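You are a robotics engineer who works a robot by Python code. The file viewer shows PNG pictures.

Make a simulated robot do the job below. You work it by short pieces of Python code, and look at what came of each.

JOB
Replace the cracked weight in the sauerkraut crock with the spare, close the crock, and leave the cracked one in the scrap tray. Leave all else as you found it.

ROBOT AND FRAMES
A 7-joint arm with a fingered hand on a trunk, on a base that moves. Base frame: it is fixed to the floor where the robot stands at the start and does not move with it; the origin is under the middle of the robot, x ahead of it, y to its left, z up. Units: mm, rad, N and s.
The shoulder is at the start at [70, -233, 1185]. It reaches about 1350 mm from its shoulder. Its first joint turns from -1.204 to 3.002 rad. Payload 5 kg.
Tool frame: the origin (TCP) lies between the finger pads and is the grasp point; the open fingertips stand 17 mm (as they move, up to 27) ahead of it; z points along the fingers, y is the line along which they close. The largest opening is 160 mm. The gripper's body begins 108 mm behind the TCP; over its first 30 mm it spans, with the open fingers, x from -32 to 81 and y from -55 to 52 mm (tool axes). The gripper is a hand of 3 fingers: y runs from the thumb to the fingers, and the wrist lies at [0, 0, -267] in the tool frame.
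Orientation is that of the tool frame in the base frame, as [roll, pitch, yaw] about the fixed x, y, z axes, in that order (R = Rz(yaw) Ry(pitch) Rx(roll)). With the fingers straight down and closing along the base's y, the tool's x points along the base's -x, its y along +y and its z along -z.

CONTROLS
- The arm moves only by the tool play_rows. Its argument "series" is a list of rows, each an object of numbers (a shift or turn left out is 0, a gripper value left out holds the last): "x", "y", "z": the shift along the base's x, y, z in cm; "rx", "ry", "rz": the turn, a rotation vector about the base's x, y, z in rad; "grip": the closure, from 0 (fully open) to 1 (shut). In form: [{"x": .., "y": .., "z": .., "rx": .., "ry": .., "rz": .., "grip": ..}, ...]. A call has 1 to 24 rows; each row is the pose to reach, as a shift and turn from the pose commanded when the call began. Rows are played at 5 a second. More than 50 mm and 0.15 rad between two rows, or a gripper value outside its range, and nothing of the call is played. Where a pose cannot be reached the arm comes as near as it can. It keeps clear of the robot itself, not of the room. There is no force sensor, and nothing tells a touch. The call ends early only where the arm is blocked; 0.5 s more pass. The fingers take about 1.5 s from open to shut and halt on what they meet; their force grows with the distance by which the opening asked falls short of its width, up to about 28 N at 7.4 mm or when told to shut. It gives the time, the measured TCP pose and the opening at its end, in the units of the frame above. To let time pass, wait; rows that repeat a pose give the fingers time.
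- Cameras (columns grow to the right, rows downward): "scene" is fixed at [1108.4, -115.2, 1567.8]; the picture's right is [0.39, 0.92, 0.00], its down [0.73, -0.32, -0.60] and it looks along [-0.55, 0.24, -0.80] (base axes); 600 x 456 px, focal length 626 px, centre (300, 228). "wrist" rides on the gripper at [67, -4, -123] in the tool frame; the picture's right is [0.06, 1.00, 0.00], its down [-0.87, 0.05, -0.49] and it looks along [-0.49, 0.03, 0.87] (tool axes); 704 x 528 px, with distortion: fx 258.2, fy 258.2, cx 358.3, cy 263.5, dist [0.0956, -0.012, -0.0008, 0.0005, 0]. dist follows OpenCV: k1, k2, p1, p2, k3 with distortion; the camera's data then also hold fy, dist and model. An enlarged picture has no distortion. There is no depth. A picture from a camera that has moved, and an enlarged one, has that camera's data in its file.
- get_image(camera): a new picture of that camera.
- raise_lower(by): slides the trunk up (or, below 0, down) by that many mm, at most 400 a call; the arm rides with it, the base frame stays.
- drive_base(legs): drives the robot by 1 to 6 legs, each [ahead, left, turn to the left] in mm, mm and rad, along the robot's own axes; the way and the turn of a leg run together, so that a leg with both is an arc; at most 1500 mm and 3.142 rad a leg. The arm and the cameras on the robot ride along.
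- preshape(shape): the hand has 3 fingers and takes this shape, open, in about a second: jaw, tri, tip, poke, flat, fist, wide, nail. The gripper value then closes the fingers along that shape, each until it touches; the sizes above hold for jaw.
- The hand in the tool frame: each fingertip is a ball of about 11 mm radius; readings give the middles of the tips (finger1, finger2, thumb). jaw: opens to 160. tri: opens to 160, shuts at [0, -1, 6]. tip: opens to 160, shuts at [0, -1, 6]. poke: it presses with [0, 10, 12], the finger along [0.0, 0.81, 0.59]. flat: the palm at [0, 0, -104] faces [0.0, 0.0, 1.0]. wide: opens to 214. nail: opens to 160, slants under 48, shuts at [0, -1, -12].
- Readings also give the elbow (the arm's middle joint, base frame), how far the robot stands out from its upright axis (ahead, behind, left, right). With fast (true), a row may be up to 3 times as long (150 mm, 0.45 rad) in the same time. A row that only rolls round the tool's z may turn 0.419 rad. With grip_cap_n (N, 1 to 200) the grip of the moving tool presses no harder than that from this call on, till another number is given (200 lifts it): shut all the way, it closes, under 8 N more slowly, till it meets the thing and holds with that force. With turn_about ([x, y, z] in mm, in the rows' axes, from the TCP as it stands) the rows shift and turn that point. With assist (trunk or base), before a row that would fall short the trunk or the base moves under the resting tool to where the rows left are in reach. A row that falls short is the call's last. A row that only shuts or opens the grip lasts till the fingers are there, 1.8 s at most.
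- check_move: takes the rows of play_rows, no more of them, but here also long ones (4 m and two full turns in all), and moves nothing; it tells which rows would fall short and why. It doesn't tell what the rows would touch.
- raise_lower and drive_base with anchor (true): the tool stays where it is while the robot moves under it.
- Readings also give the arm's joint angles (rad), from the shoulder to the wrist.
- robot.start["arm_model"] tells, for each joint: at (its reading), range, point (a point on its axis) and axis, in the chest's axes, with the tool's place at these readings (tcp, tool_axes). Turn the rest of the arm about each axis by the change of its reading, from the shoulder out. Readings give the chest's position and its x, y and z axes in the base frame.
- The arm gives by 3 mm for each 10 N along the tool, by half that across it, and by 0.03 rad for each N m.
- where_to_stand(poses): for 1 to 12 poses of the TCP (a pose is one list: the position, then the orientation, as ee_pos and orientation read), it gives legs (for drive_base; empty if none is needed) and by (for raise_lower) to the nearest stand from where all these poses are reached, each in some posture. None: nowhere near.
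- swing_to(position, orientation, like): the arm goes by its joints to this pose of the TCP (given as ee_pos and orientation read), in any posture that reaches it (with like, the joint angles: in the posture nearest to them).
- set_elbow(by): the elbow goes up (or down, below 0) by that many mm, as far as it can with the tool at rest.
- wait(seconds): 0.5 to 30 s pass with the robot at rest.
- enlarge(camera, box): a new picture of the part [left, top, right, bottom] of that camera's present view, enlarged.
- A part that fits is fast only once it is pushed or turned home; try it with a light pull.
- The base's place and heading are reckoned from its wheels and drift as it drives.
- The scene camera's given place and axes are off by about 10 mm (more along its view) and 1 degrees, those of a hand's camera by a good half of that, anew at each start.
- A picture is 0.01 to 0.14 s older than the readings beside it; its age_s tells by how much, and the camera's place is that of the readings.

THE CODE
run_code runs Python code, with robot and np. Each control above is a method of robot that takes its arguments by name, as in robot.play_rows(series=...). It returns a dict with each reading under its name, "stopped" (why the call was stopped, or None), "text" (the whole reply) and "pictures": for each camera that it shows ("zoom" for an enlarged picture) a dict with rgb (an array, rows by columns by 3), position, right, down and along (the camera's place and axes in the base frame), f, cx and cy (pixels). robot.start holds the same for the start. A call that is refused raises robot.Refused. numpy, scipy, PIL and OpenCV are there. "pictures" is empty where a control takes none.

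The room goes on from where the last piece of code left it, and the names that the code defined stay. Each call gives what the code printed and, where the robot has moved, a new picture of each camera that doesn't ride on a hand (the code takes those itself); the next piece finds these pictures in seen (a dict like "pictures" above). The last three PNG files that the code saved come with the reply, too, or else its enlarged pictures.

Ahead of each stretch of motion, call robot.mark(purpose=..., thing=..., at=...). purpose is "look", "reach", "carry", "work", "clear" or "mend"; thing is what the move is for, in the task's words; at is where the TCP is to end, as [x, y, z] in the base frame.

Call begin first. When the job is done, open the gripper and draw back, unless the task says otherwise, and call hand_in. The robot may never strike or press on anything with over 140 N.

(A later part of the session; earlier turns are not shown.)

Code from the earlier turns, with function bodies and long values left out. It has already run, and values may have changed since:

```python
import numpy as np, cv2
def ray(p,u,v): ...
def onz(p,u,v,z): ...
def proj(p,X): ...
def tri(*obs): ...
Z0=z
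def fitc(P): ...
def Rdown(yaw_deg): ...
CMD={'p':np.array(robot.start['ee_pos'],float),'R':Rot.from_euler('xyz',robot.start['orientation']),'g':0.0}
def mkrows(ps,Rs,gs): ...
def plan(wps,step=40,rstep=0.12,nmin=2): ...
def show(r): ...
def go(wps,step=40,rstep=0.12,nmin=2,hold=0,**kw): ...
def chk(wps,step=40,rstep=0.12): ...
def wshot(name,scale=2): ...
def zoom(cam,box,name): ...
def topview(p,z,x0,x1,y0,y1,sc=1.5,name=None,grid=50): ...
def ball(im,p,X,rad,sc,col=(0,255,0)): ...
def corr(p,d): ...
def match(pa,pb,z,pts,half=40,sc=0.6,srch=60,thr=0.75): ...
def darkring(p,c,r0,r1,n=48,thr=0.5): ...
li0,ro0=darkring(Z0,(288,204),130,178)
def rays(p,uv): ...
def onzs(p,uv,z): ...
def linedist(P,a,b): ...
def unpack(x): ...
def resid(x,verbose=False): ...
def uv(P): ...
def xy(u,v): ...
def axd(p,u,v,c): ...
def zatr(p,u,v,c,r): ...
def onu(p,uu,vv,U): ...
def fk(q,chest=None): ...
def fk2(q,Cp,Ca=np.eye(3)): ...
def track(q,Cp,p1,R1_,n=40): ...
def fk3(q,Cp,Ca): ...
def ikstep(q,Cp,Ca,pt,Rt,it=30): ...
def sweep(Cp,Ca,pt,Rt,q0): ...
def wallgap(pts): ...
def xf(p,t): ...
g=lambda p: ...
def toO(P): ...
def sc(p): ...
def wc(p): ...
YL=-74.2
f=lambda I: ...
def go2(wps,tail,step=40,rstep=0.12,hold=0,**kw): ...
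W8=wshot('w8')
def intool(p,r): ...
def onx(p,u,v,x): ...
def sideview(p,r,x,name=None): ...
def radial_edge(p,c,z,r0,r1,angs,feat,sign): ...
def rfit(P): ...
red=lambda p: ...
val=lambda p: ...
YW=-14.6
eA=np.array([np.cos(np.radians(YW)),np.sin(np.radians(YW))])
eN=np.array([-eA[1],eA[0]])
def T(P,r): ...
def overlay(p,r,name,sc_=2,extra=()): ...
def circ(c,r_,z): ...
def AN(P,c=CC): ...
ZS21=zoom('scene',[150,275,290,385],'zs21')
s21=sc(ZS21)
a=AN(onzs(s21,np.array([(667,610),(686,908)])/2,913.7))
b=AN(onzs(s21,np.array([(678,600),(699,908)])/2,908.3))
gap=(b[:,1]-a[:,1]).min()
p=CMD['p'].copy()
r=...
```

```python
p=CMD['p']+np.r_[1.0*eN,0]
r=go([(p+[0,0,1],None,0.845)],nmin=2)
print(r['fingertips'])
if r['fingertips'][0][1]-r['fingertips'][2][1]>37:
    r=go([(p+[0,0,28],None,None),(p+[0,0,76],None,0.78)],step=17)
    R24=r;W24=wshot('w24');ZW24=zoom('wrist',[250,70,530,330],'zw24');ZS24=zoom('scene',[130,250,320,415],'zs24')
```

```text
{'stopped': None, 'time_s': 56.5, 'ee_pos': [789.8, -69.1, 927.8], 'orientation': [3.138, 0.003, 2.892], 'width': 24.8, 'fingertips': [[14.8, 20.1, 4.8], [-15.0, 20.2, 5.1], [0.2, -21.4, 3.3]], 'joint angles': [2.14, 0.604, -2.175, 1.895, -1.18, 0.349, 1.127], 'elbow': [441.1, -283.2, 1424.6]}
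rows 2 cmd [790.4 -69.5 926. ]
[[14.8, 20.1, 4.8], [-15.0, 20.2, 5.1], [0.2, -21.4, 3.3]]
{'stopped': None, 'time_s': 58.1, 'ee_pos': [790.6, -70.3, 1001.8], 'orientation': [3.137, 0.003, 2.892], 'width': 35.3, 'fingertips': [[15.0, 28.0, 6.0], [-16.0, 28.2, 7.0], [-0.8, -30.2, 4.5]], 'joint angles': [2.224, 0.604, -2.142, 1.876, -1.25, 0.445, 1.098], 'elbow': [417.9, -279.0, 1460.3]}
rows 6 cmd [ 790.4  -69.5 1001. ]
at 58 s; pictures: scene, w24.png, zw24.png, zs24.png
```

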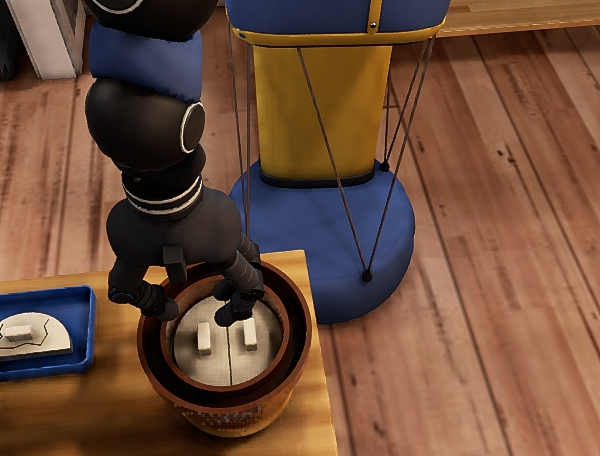

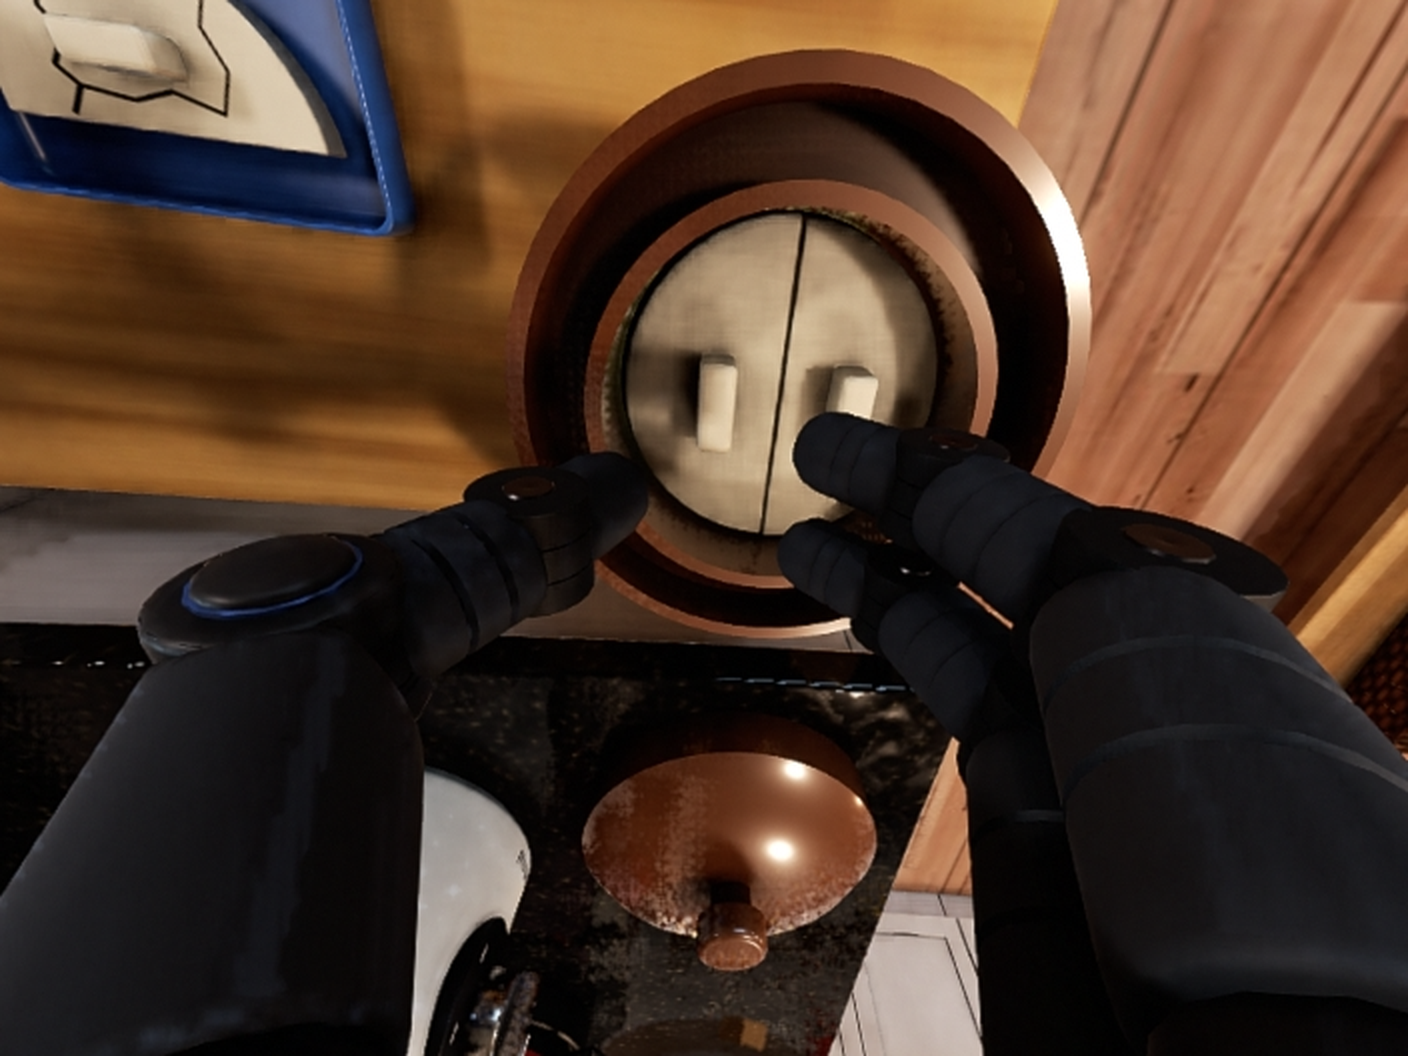

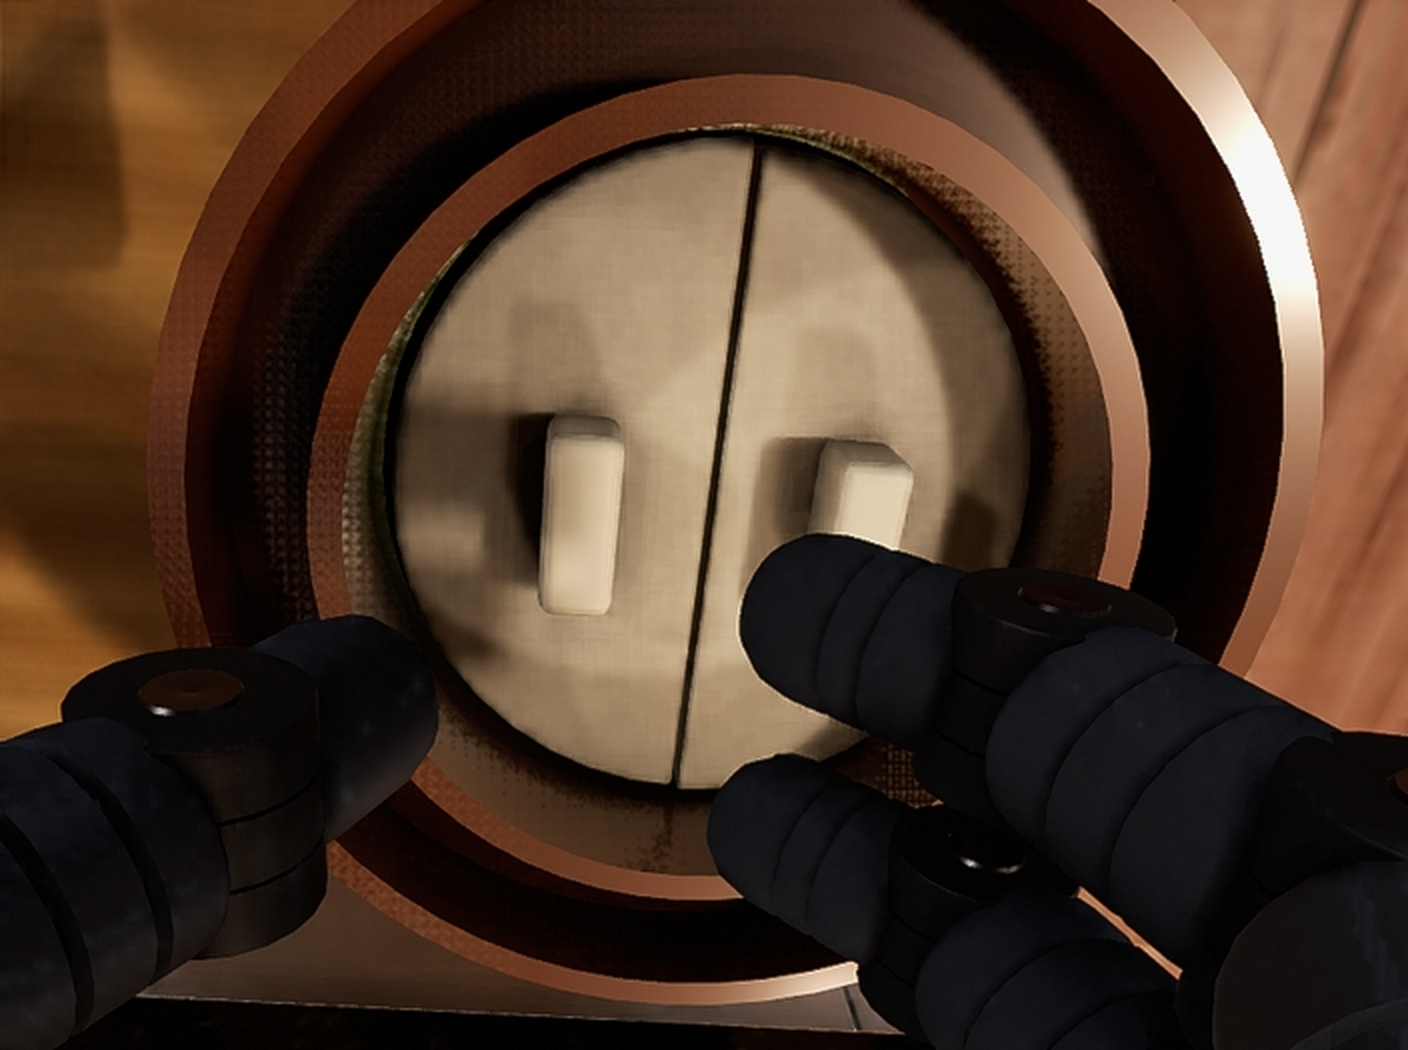

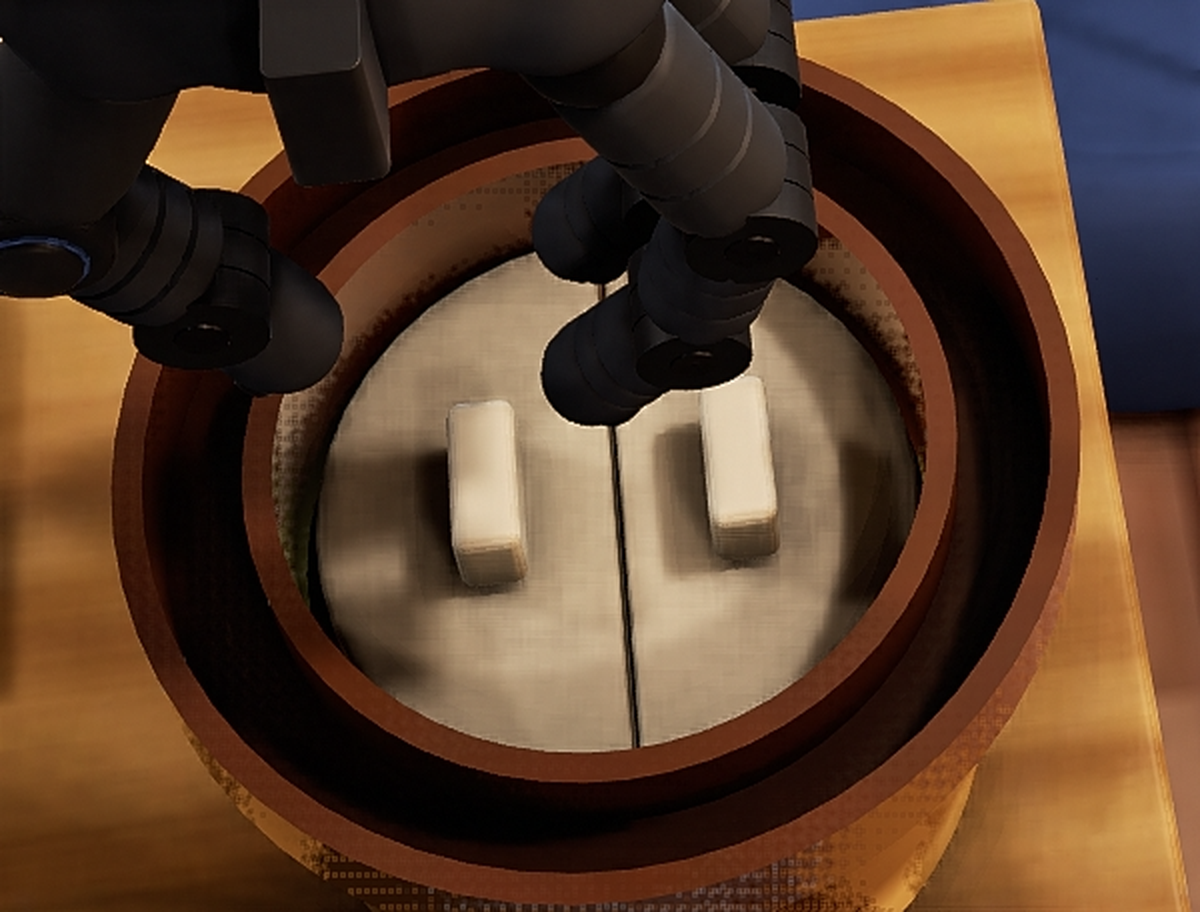

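```python
w8=wc(W8);e8=radial_edge(w8,np.array([1044,-110.]),941,79,92,list(range(30,190,6)),val(w8),-1);print('lid edge',rfit(onzs(w8,e8,941)))
print('knob',tri((w8,733/2,511/2),(wc(W24),733/2,945/2)))
PL=np.array([1043.3,-110.3])
robot.mark(purpose='reach',thing='crock lid',at=[1043.3,-110.3,983])
r=go([((900,-88,1035),Rdown(YL+30),0.65),((1025,-108,1035),Rdown(YL+1),0.57),((*PL,1010),Rdown(YL),0.56),((*PL,982),None,None)],step=32)
R25=r;W25=wshot('w25');ZK25=zoom('wrist',[240,160,480,340],'zk25')
```

```text
lid edge ([1045.03, -111.25], np.float64(85.18), np.float64(0.04), 27)
knob (array([1045.9, -110.5,  986.2]), [0.5, 0.5])
{'stopped': None, 'time_s': 60.9, 'ee_pos': [1043.3, -108.8, 983.0], 'orientation': [-3.14, -0.001, 1.848], 'width': 69.2, 'fingertips': [[14.3, 44.2, 6.5], [-15.4, 44.8, 6.5], [0.6, -47.1, 5.1]], 'joint angles': [2.012, 0.208, -2.26, 1.031, -1.285, 0.663, 1.716], 'elbow': [603.6, -127.6, 1401.1]}
rows 12 cmd [1043.3 -110.3  982. ]
at 61 s; pictures: scene, w25.png, zk25.png
```

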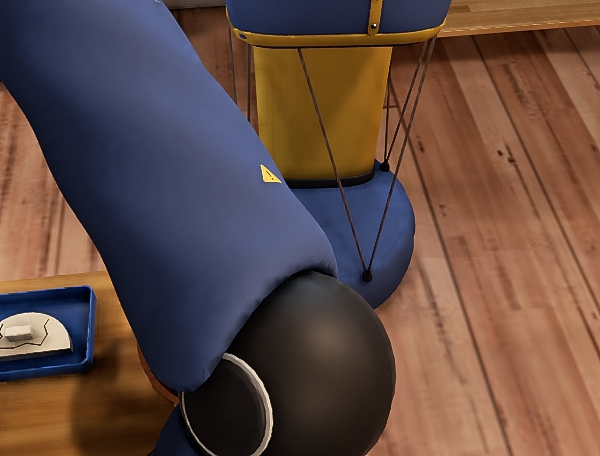

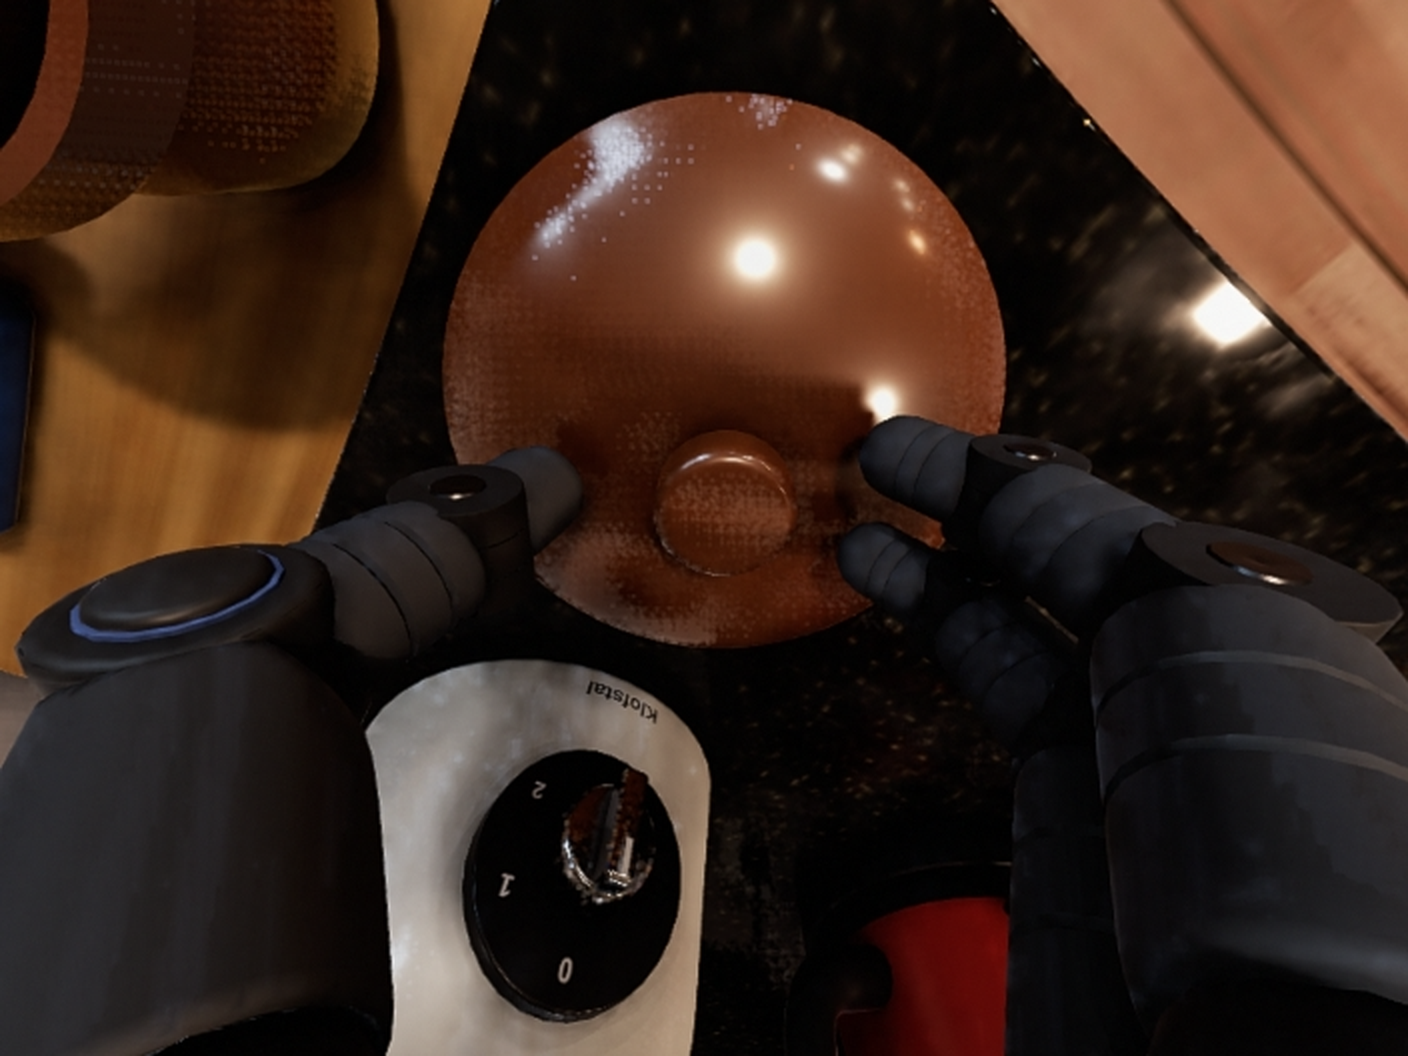

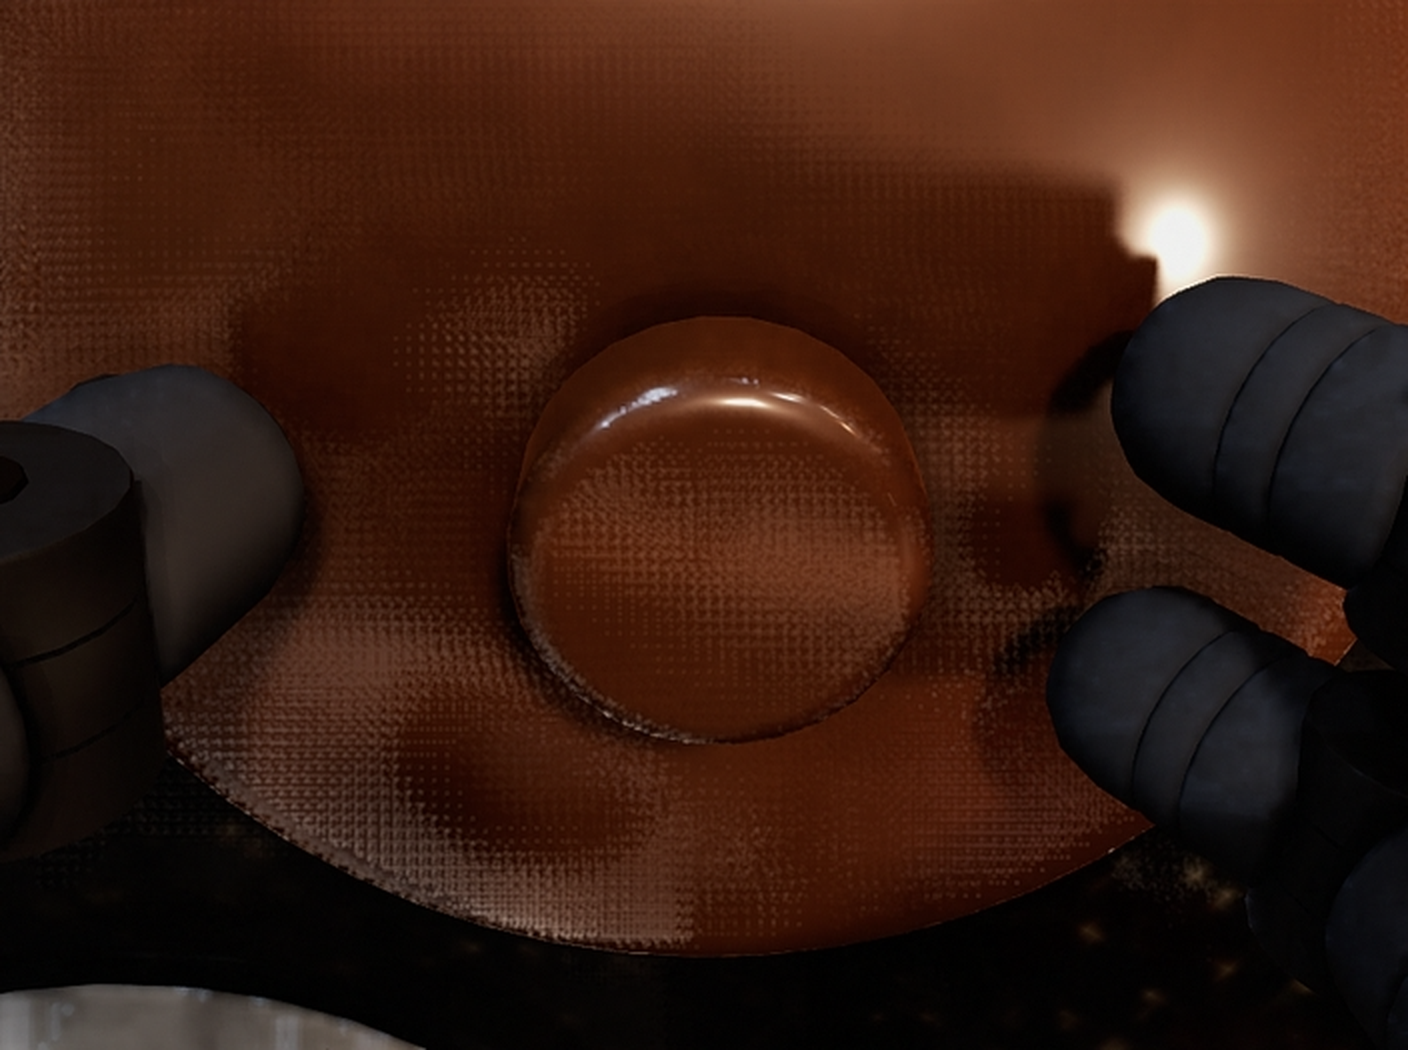

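```python
r=go([(CMD['p'],None,1.0)],nmin=3,hold=2,grip_cap_n=200)
R26=r;ZK26=zoom('wrist',[240,160,480,340],'zk26')
```

```text
{'stopped': None, 'time_s': 63.9, 'ee_pos': [1043.5, -108.9, 982.7], 'orientation': [3.138, -0.001, 1.85], 'width': 28.6, 'fingertips': [[15.7, 23.6, 5.5], [-14.8, 21.2, 4.6], [-0.3, -24.4, 3.8]], 'joint angles': [2.012, 0.209, -2.258, 1.035, -1.281, 0.66, 1.719], 'elbow': [600.0, -125.8, 1400.3]}
rows 7 cmd [1043.3 -110.3  982. ]
at 64 s; pictures: scene, zk26.png
```

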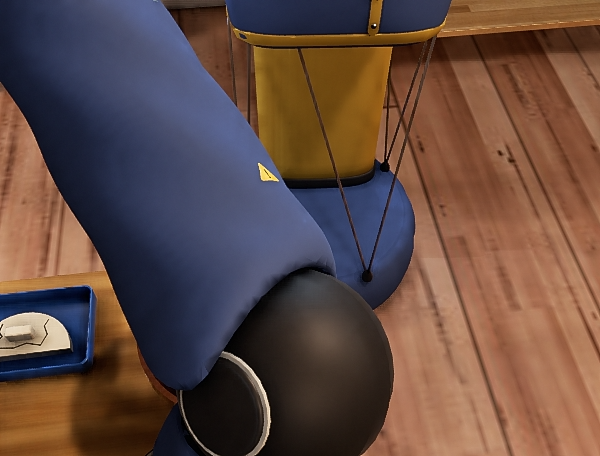

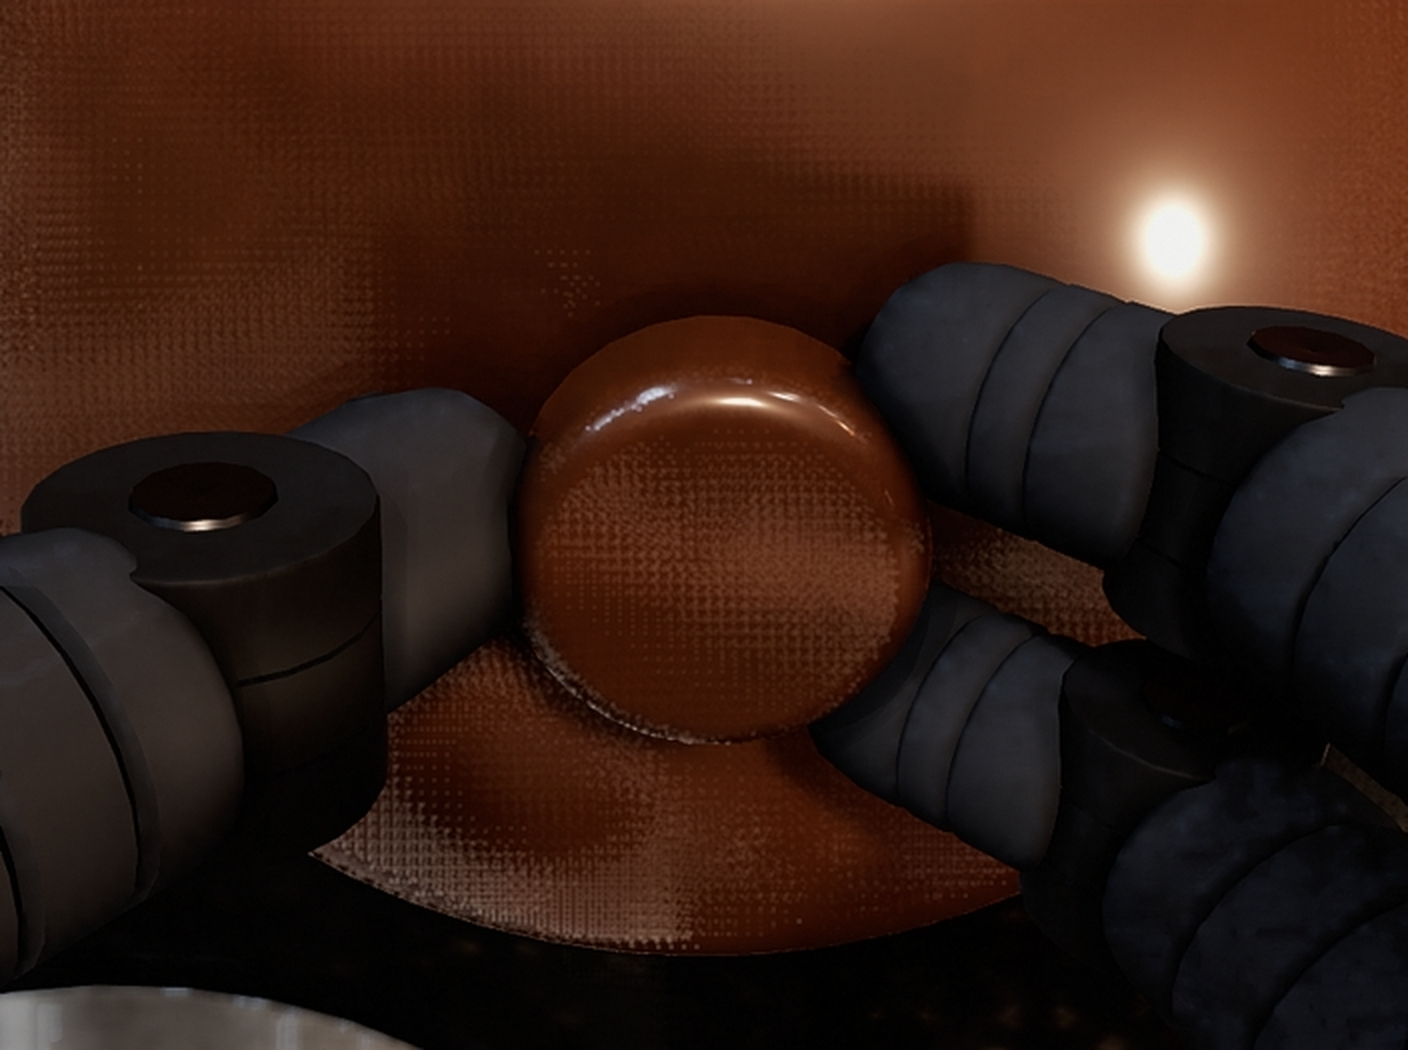

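```python
PC=np.array([794.5,-46.3])
robot.mark(purpose='carry',thing='crock lid',at=[794.5,-46.3,982])
r=go([((1041,-110,1003),None,None),((1005,-100,1036),None,None),((830,-55,1040),None,None),((*PC,1019),None,None)],step=30)
R27=r;W27=wshot('w27');ZS27=zoom('scene',[120,225,340,440],'zs27')
```

```text
{'stopped': None, 'time_s': 66.7, 'ee_pos': [794.9, -46.7, 1018.8], 'orientation': [3.14, 0.0, 1.85], 'width': 27.8, 'fingertips': [[15.7, 23.6, 5.5], [-15.1, 20.3, 6.1], [-0.3, -24.4, 3.8]], 'joint angles': [2.244, 0.567, -2.129, 1.873, -1.248, 0.476, 2.171], 'elbow': [428.7, -261.4, 1476.0]}
rows 11 cmd [ 794.5  -46.3 1019. ]
at 67 s; pictures: scene, w27.png, zs27.png
```

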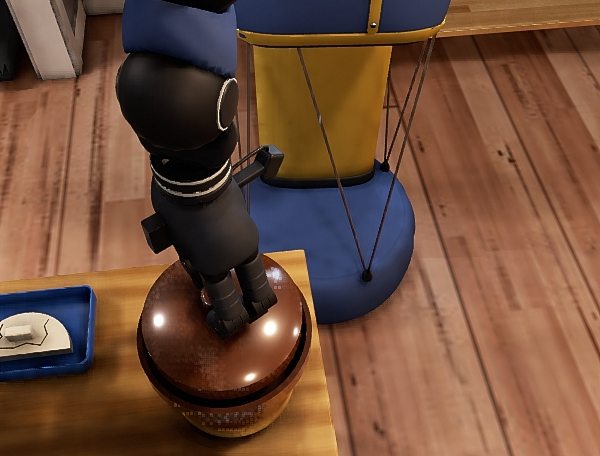

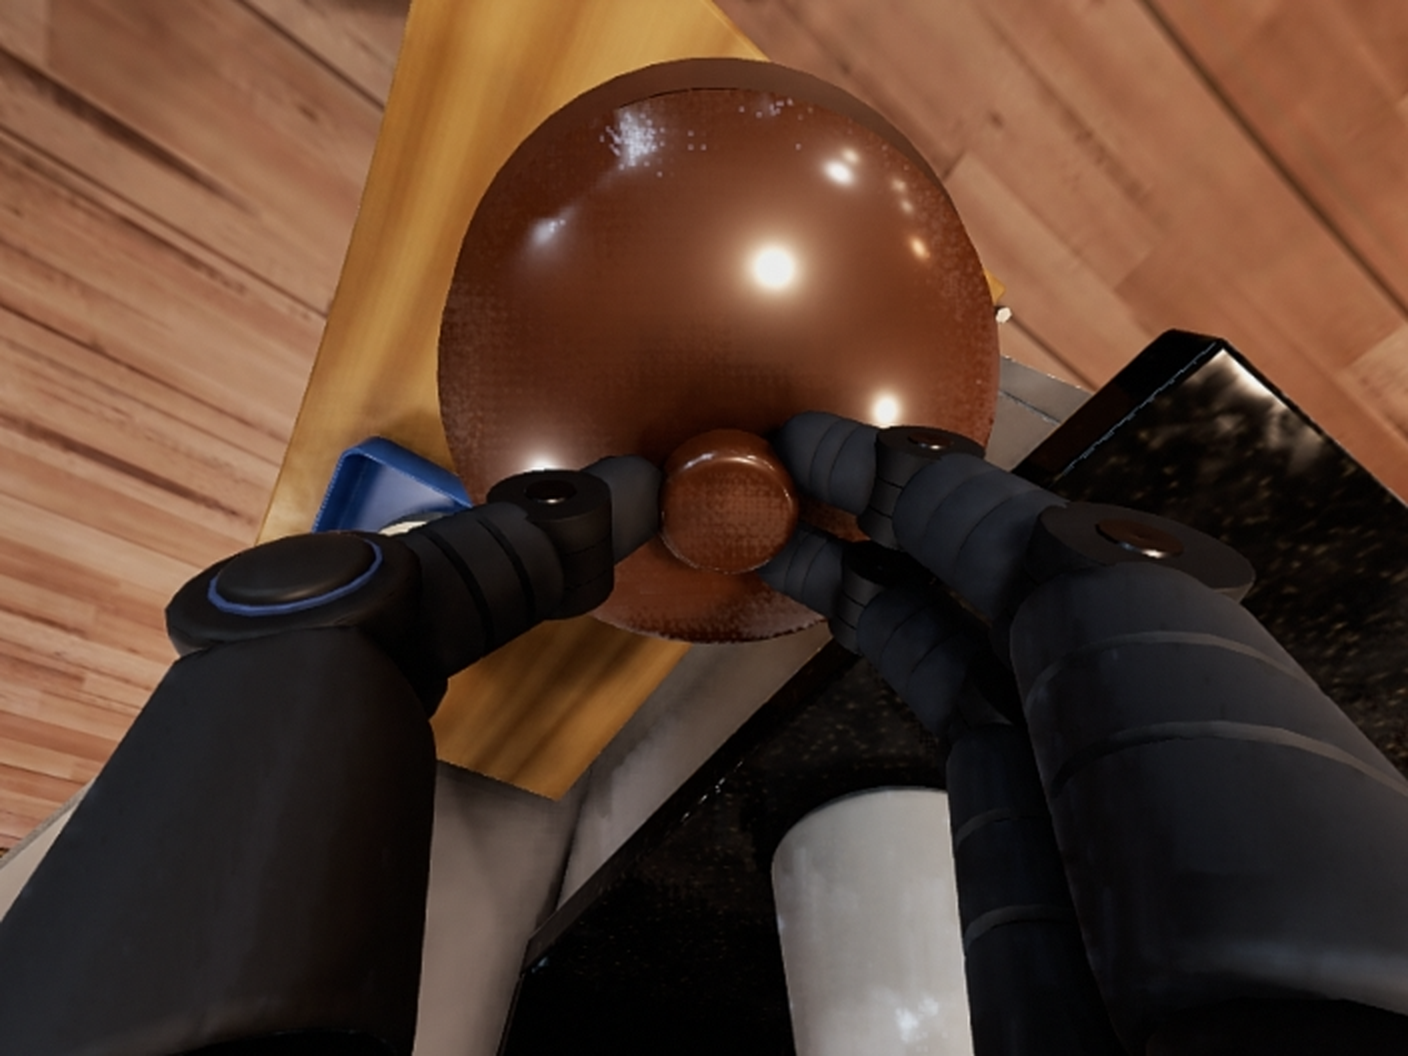

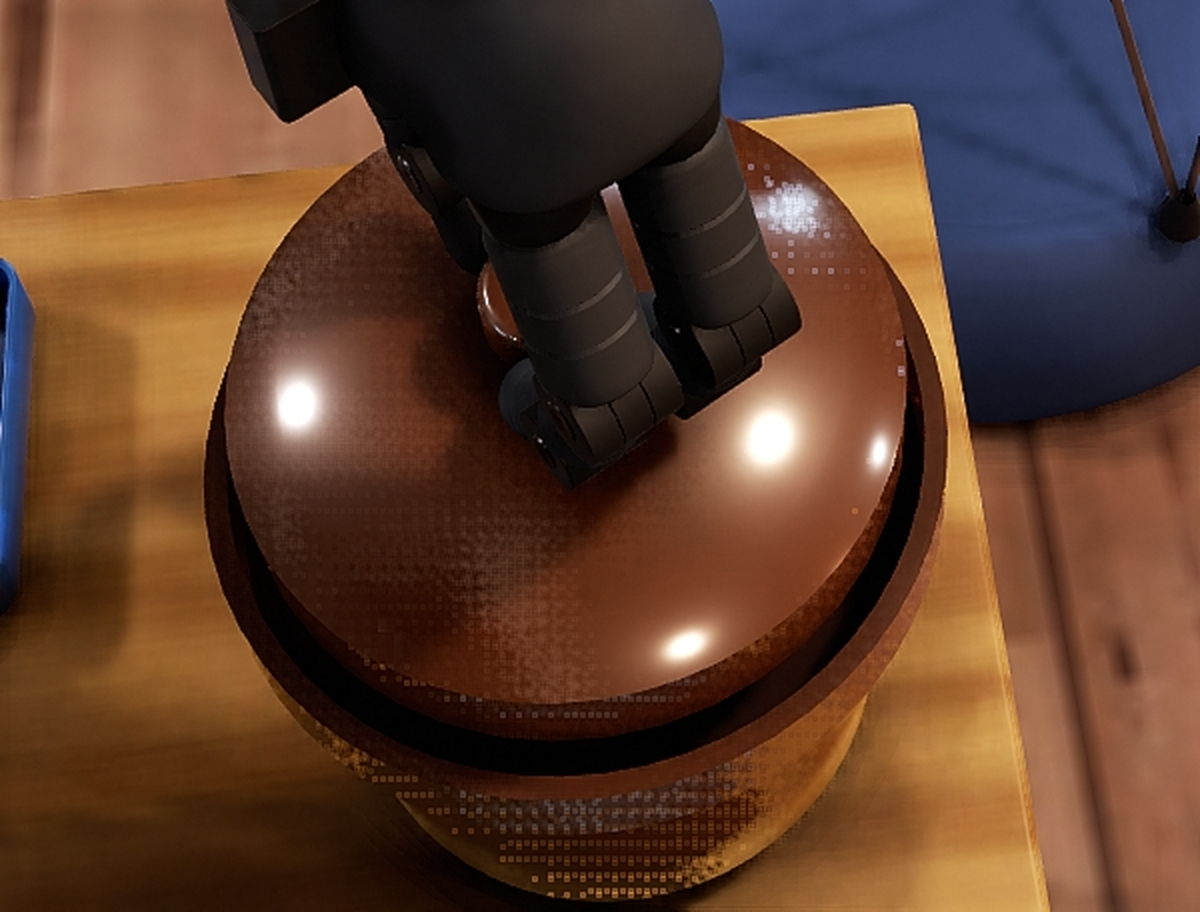

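```python
s27=sc(ZS27)
top=np.array([(225,400),(245,310),(300,220),(380,153),(760,135),(850,210),(903,320),(885,470),(820,580),(740,648),(640,693),(560,704),(450,688),(340,635),(265,550)])/2
c_,r_,e_=fitc(onzs(s27,top,976.5));off=c_-np.array([794.9,-47.0]);print(c_,r_,off)
if np.linalg.norm(off)<4:
    p=CMD['p']-np.r_[0.6*off,0]
    r=go2([((p[0],p[1],1010),None,None),((p[0],p[1],988),None,None)],[((p[0],p[1],984),None),((p[0],p[1],980.5),None)],step=9)
    R28=r;W28=wshot('w28');ZS28=zoom('scene',[120,235,340,455],'zs28')
```

```text
[795.4 -46.7] 85.5761607045915 [0.5 0.3]
{'stopped': None, 'time_s': 68.4, 'ee_pos': [794.9, -46.2, 981.7], 'orientation': [3.138, -0.001, 1.85], 'width': 27.7, 'fingertips': [[15.7, 23.6, 5.5], [-15.1, 20.3, 6.1], [-0.3, -24.4, 3.8]], 'joint angles': [2.203, 0.574, -2.14, 1.892, -1.216, 0.426, 2.19], 'elbow': [436.5, -269.2, 1454.9]}
rows 7 cmd [794.2 -46.5 980.5]
at 68 s; pictures: scene, w28.png, zs28.png
```

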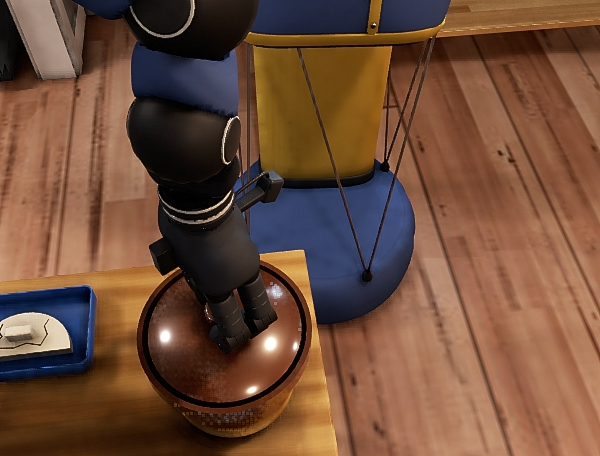

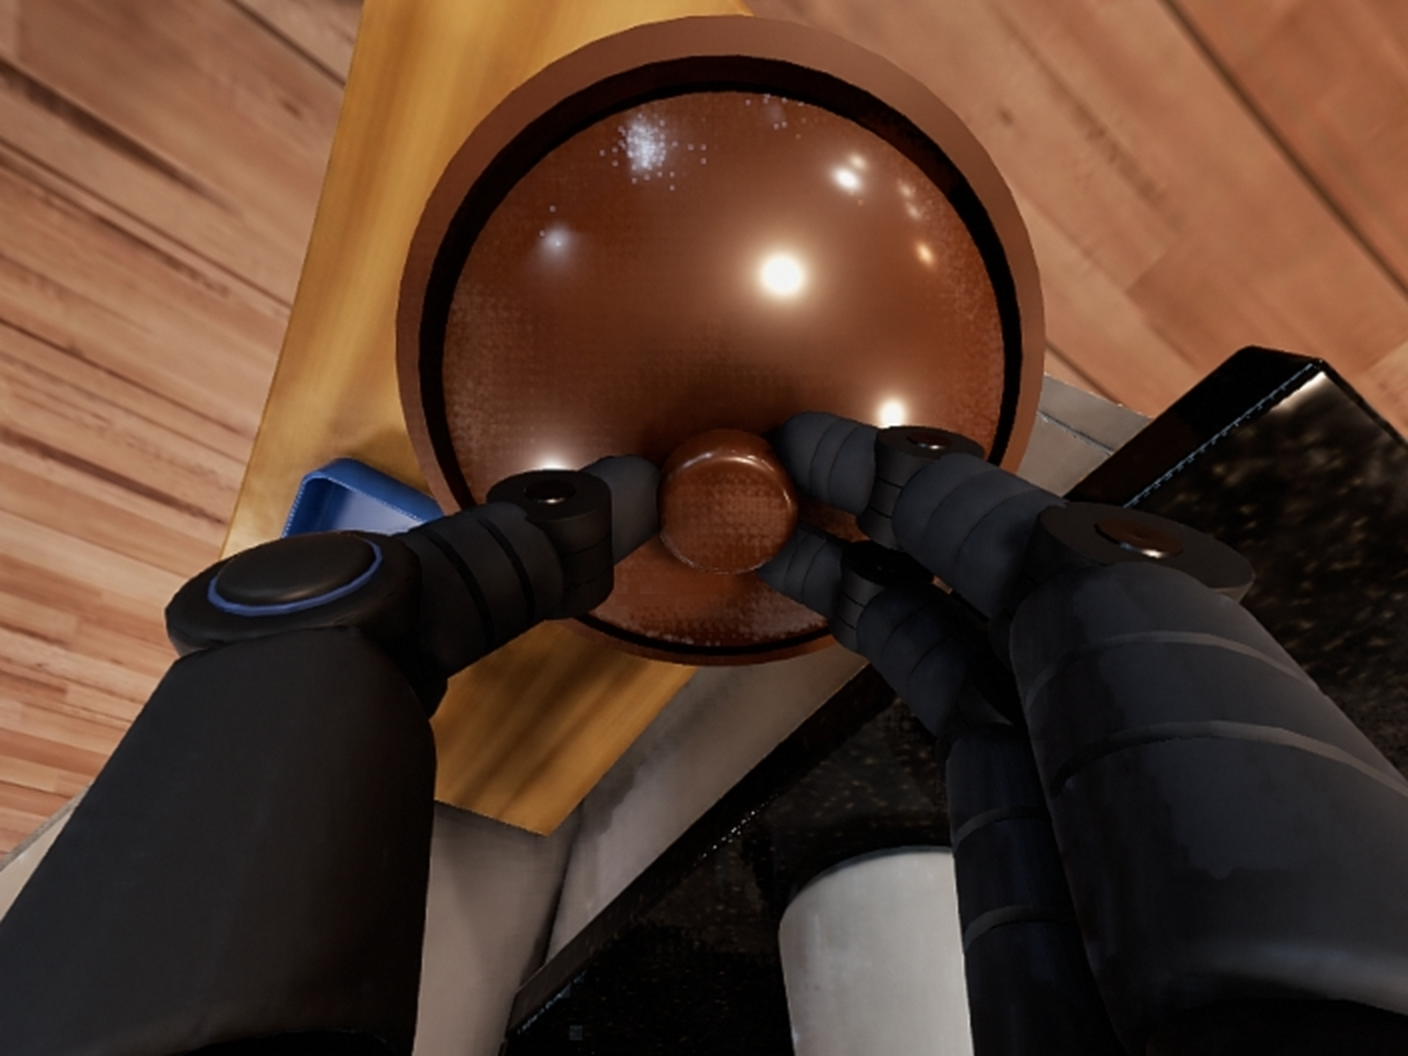

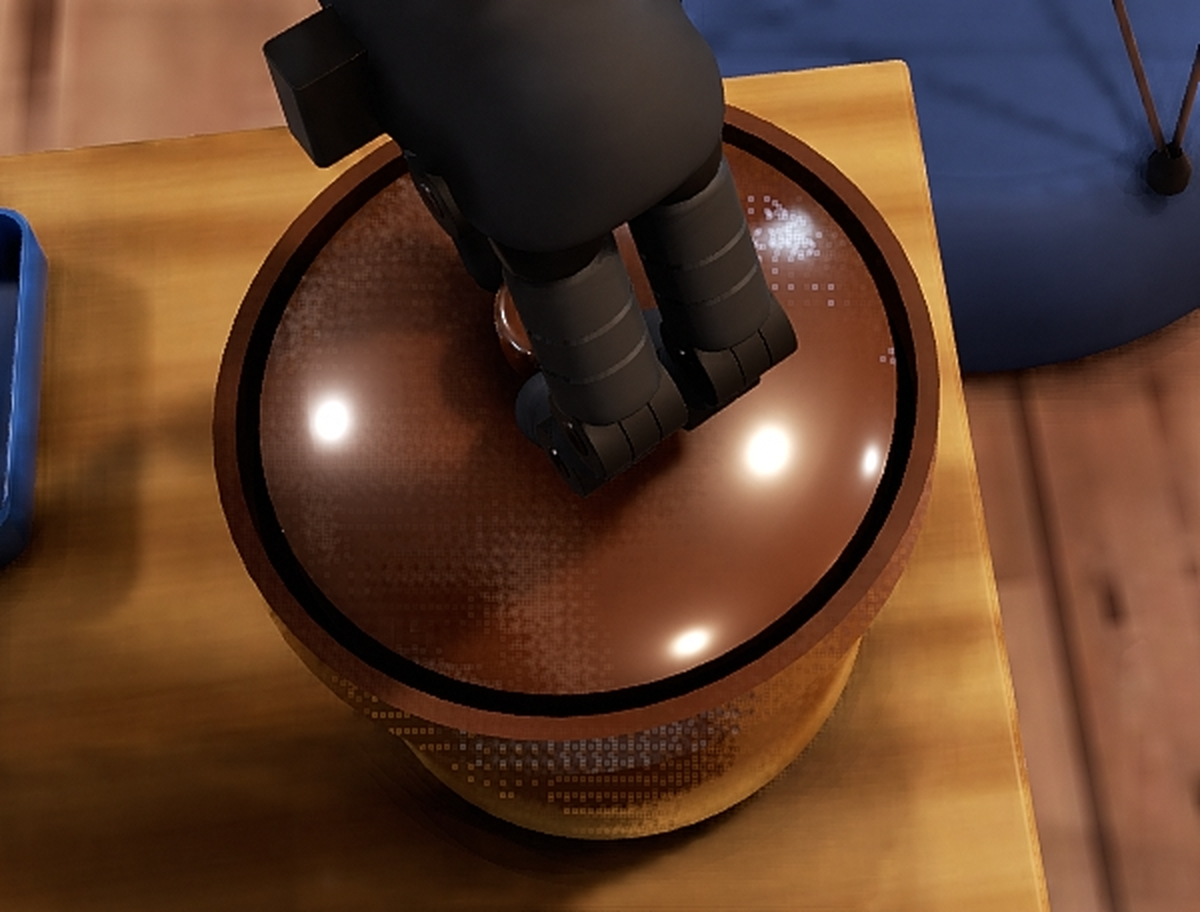

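```python
p=CMD['p'].copy()
robot.mark(purpose='clear',thing='crock lid',at=[715,70,1110])
r=go([(p+[0,0,1.5],None,0.58)],nmin=3)
r=go([(p+[0,0,45],None,0.4),((770,-10,1085),None,0.1),((715,70,1110),None,0.0)],step=30)
R29=r;W29=wshot('w29');ZS29=zoom('scene',[120,235,340,455],'zs29');ZT29=zoom('scene',[0,270,180,456],'zt29')
liF,roF=darkring(ZS29,(288,204),130,178)
print('rim  start',rfit(onzs(sc(Z0),ro0,940.5)),'end',rfit(onzs(sc(ZS29),roF,940.5)))
print('lid  start',rfit(onzs(sc(Z0),li0,941)),'end',rfit(onzs(sc(ZS29),liF,941)))
```

```text
{'stopped': None, 'time_s': 71.0, 'ee_pos': [793.4, -46.7, 982.5], 'orientation': [-3.14, -0.003, 1.85], 'width': 66.3, 'fingertips': [[14.9, 42.0, 5.3], [-15.0, 44.4, 6.1], [0.2, -44.7, 4.5]], 'joint angles': [2.208, 0.571, -2.152, 1.892, -1.208, 0.429, 2.192], 'elbow': [435.6, -266.8, 1461.6]}
rows 5 cmd [794.2 -46.5 982. ]
{'stopped': None, 'time_s': 73.3, 'ee_pos': [714.9, 70.3, 1110.4], 'orientation': [3.14, 0.003, 1.85], 'width': 157.9, 'fingertips': [[14.7, 90.0, 6.6], [-15.6, 91.6, 5.9], [-0.2, -91.0, 4.2]], 'joint angles': [2.417, 0.511, -2.028, 2.066, -1.22, 0.627, 2.443], 'elbow': [393.6, -219.3, 1551.2]}
rows 9 cmd [ 715.   70. 1110.]
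rim  start ([794.73, -47.06], np.float64(91.23), np.float64(0.07), 48) end ([794.67, -47.07], np.float64(91.3), np.float64(0.08), 43)
lid  start ([794.5, -46.71], np.float64(85.4), np.float64(0.11), 48) end ([794.86, -46.34], np.float64(85.34), np.float64(0.1), 43)
at 73 s; pictures: scene, w29.png, zs29.png, zt29.png
```

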